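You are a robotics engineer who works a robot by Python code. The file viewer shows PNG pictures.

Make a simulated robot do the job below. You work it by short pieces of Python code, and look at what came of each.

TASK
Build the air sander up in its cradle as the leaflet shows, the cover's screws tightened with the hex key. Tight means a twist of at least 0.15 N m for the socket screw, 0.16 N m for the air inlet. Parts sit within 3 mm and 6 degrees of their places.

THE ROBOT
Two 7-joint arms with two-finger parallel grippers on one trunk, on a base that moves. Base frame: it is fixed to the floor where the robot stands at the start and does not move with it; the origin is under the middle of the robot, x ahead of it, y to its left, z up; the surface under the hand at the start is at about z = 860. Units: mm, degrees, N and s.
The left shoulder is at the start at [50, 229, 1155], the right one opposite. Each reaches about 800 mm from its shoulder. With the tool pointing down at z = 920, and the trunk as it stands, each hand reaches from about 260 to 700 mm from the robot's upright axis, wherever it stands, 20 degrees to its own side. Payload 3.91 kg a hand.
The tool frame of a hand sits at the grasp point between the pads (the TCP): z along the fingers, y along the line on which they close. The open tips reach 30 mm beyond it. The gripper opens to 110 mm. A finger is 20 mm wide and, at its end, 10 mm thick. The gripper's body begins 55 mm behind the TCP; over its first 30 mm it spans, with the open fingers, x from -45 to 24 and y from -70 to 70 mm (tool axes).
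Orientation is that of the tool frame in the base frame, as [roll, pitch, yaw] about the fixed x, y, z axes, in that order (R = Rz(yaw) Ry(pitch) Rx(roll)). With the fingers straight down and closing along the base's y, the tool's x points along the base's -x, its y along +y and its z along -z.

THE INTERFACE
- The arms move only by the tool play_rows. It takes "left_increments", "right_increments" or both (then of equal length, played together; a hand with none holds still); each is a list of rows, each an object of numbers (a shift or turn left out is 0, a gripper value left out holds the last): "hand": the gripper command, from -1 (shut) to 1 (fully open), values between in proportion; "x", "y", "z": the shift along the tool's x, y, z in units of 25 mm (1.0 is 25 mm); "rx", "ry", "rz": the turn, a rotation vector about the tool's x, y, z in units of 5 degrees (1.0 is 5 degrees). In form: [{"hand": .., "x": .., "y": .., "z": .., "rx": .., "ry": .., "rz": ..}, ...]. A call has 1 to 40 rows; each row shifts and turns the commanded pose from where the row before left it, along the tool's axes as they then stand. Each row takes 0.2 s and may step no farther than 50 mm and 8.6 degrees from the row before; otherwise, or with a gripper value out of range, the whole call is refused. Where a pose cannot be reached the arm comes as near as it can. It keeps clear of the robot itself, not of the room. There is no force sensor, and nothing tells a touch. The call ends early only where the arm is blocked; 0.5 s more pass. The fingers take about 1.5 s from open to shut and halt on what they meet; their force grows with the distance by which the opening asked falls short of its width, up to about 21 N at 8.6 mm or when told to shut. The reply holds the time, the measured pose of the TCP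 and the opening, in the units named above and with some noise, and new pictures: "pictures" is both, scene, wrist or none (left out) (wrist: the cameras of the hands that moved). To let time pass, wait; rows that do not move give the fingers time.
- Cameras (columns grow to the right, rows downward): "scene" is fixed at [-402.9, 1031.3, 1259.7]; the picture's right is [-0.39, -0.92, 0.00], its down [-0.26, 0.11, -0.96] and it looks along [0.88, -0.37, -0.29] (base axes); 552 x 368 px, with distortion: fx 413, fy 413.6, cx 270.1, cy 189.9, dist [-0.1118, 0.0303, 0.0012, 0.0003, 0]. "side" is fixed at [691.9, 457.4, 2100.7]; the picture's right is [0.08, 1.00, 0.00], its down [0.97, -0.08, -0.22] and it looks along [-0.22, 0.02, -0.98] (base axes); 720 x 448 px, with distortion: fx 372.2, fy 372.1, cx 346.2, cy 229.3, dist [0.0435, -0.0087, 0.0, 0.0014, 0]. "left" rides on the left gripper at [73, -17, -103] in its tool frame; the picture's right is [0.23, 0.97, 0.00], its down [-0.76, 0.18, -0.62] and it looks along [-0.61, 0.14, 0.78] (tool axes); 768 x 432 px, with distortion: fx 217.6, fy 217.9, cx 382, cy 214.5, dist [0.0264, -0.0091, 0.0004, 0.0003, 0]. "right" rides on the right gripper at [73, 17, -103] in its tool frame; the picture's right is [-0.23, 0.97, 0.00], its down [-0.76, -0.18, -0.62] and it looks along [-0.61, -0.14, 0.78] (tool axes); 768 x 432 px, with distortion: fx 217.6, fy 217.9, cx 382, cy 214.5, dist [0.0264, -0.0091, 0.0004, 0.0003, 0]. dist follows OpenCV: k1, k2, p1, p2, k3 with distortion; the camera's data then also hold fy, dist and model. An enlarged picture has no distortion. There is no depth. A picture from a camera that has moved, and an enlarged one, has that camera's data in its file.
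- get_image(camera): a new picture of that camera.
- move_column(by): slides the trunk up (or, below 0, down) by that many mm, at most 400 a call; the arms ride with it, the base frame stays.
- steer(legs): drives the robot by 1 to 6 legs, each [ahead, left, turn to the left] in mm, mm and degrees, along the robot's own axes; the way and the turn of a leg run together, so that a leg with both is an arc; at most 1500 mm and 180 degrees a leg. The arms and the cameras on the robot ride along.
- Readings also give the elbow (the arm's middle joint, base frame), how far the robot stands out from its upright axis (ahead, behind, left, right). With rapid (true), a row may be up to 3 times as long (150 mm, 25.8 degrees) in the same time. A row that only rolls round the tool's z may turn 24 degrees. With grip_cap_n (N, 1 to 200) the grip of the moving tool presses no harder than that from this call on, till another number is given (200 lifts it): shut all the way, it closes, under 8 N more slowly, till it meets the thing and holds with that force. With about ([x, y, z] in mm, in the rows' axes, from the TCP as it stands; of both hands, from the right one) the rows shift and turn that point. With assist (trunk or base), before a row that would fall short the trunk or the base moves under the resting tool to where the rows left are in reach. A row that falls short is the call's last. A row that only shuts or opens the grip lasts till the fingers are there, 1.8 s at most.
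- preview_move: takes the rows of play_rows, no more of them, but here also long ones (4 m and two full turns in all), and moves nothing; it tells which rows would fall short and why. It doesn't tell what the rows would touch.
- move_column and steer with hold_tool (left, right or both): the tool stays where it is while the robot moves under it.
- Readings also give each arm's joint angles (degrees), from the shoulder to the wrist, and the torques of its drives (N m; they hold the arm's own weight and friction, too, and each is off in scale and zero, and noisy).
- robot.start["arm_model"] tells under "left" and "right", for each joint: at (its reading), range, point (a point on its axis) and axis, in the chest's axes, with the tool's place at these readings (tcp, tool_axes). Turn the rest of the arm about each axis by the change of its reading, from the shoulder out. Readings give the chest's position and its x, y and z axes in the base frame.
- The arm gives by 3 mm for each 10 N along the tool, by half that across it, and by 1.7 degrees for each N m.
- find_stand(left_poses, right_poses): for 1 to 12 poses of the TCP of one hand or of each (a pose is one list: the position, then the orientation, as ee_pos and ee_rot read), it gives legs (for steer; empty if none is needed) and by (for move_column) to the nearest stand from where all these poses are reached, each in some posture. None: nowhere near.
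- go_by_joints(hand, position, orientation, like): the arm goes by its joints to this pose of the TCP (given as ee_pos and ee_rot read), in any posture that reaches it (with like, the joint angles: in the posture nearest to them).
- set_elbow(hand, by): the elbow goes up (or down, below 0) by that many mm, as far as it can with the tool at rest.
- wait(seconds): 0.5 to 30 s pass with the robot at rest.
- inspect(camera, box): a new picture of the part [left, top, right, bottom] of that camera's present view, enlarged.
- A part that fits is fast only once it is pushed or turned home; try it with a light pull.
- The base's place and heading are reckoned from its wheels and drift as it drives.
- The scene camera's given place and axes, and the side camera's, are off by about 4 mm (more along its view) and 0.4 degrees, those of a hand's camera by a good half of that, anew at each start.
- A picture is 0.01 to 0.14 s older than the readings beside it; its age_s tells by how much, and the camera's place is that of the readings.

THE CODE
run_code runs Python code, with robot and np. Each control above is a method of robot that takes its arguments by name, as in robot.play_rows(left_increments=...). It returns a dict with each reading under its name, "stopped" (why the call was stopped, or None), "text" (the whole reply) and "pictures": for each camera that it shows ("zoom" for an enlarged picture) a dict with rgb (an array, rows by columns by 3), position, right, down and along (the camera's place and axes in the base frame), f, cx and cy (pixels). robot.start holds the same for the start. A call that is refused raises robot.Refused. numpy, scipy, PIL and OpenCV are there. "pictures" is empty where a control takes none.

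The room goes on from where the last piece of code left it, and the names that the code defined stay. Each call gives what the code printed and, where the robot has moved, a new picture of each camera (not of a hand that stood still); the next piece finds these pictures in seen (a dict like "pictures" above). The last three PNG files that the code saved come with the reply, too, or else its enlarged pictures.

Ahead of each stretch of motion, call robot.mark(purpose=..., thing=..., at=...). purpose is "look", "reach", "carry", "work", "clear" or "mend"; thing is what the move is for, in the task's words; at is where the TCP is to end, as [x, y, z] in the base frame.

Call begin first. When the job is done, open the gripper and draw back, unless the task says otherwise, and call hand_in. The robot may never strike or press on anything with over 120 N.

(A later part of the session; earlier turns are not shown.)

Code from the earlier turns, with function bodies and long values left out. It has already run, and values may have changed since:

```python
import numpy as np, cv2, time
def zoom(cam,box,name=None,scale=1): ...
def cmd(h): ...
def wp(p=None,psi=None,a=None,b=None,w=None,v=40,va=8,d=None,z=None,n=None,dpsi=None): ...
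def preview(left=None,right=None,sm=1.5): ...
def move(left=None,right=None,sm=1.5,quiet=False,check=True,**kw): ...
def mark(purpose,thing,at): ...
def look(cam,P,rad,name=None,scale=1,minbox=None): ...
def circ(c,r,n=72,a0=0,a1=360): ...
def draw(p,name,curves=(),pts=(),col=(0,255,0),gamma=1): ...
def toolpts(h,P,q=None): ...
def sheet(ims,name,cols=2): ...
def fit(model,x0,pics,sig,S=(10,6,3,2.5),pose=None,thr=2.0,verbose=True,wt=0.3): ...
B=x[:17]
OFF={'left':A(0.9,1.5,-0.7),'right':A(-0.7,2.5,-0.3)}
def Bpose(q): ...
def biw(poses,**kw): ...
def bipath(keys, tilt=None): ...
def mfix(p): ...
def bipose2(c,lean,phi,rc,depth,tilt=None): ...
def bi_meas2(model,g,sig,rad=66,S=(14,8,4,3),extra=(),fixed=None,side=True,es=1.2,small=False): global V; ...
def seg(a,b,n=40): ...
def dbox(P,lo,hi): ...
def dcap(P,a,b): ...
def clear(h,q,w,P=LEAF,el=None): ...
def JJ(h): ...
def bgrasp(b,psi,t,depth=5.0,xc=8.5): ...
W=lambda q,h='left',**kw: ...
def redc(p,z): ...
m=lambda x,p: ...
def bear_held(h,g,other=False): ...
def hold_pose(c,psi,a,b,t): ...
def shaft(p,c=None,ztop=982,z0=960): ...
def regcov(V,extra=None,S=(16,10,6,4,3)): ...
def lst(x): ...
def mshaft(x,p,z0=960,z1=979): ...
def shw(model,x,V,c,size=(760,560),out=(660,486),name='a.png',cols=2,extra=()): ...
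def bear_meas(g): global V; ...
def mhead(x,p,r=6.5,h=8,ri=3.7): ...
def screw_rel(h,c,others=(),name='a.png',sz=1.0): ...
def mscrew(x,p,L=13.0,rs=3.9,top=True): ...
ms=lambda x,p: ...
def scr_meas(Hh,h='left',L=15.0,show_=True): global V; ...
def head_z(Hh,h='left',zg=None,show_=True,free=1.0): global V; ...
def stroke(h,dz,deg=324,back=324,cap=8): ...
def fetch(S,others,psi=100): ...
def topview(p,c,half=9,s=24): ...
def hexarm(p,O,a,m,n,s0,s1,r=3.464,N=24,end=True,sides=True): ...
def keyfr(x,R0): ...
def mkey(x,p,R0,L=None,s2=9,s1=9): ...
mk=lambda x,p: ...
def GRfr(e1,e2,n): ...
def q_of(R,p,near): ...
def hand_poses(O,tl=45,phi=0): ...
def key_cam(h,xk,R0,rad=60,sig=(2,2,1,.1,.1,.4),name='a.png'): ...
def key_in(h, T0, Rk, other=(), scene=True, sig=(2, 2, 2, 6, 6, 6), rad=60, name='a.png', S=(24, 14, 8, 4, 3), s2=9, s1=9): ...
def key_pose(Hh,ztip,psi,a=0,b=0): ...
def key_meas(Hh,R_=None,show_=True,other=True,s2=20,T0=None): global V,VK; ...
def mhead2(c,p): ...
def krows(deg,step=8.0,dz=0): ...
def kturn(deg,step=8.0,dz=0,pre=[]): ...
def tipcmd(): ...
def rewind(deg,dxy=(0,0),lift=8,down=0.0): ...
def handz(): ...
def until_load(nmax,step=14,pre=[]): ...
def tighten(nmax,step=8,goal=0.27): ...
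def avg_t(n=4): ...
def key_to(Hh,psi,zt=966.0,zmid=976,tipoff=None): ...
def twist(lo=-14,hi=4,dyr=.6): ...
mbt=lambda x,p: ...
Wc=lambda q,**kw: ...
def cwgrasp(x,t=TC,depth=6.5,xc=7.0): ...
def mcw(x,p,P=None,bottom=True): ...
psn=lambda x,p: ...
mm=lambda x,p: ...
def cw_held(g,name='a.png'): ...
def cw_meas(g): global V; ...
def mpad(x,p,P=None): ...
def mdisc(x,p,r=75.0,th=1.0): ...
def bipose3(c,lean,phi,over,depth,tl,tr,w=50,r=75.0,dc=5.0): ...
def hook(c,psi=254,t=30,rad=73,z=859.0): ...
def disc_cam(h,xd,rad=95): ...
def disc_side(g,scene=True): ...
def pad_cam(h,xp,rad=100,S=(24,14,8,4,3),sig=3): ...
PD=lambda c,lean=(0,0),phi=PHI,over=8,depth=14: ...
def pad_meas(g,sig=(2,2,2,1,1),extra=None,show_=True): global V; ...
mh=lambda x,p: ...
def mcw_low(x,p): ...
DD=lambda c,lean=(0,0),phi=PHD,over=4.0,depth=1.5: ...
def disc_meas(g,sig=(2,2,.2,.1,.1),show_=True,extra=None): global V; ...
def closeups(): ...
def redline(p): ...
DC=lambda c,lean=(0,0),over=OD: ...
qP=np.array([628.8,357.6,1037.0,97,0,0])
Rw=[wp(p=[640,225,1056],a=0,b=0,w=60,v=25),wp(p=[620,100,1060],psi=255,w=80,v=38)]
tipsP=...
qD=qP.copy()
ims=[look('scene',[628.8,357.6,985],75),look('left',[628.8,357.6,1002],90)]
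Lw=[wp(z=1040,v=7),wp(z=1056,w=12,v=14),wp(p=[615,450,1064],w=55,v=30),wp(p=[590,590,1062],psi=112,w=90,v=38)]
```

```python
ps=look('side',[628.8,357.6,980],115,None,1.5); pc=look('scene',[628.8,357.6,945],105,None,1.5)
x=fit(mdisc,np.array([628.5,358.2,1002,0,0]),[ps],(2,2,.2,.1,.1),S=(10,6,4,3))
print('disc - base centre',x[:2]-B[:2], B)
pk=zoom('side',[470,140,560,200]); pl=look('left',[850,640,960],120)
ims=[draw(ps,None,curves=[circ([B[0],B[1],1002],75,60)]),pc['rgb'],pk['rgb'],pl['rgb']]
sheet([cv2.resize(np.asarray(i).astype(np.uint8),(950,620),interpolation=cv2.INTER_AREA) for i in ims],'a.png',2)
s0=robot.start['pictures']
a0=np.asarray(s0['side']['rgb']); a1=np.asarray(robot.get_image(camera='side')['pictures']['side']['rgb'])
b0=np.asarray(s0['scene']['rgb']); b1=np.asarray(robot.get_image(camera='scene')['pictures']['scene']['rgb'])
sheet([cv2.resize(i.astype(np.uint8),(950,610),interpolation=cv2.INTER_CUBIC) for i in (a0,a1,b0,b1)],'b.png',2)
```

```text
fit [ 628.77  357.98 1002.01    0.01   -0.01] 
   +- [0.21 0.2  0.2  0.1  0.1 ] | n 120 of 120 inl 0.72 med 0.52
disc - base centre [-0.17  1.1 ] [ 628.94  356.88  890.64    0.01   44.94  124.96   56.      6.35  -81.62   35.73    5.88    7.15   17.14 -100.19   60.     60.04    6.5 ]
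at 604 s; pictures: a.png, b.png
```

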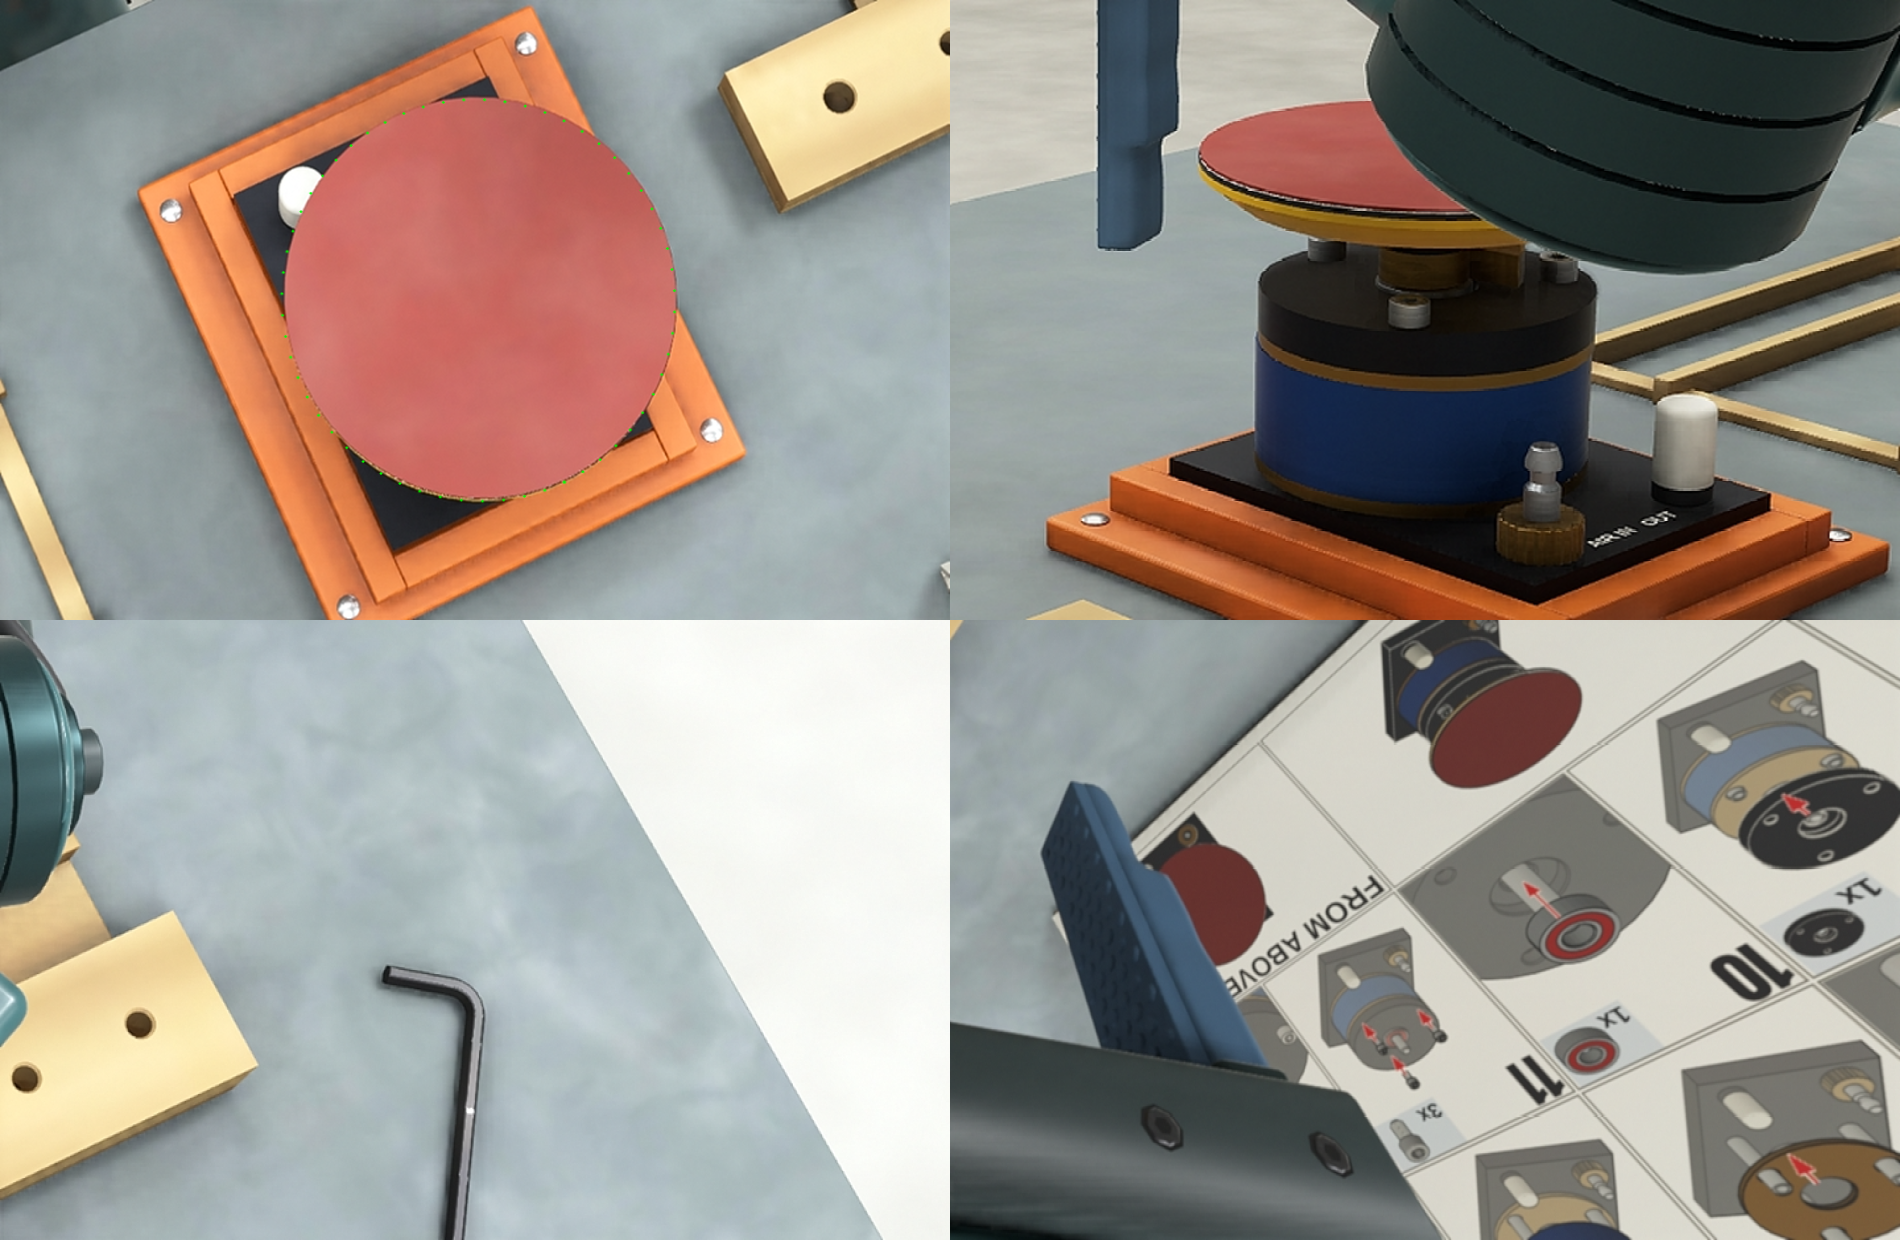

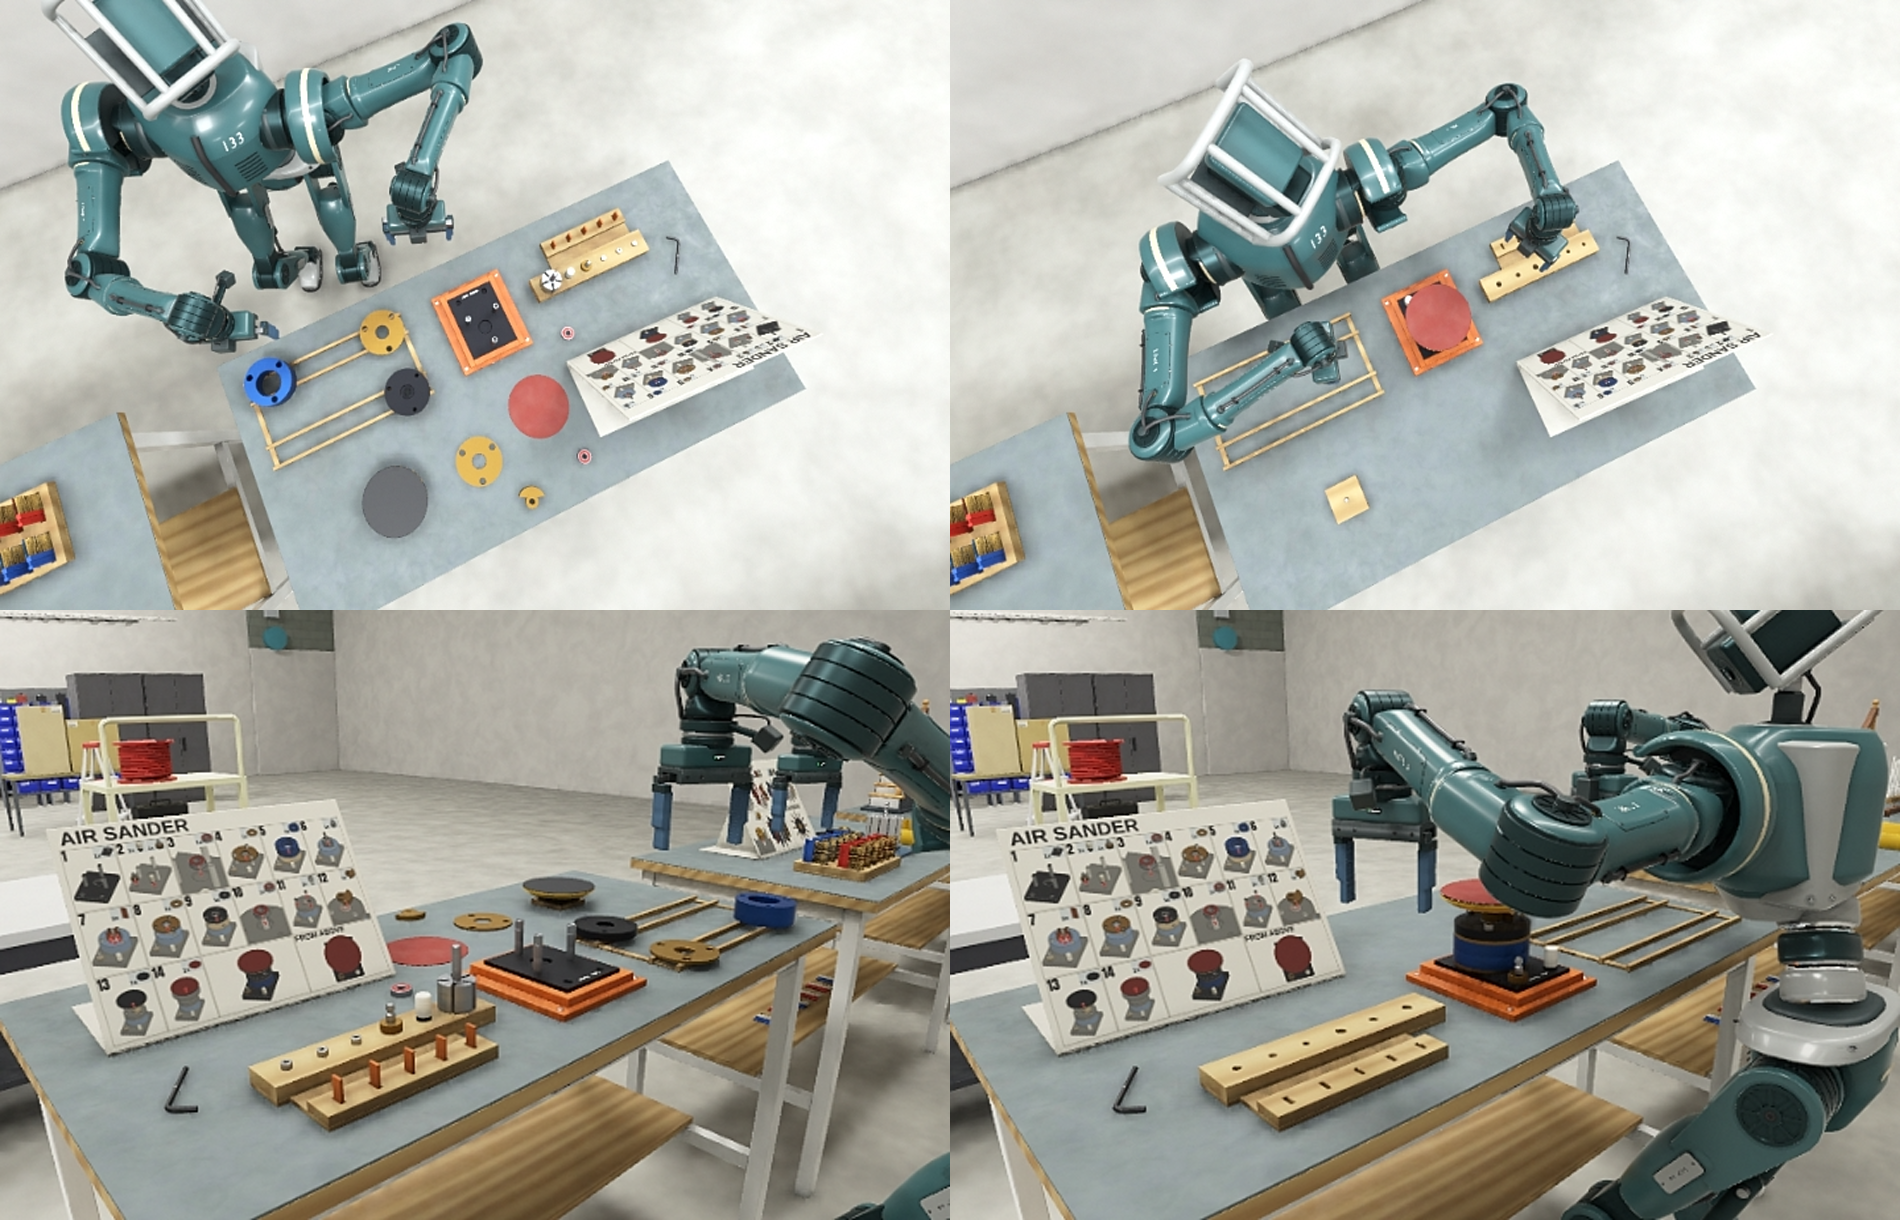

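Request:
hand_in()

```text
Handed in.
```

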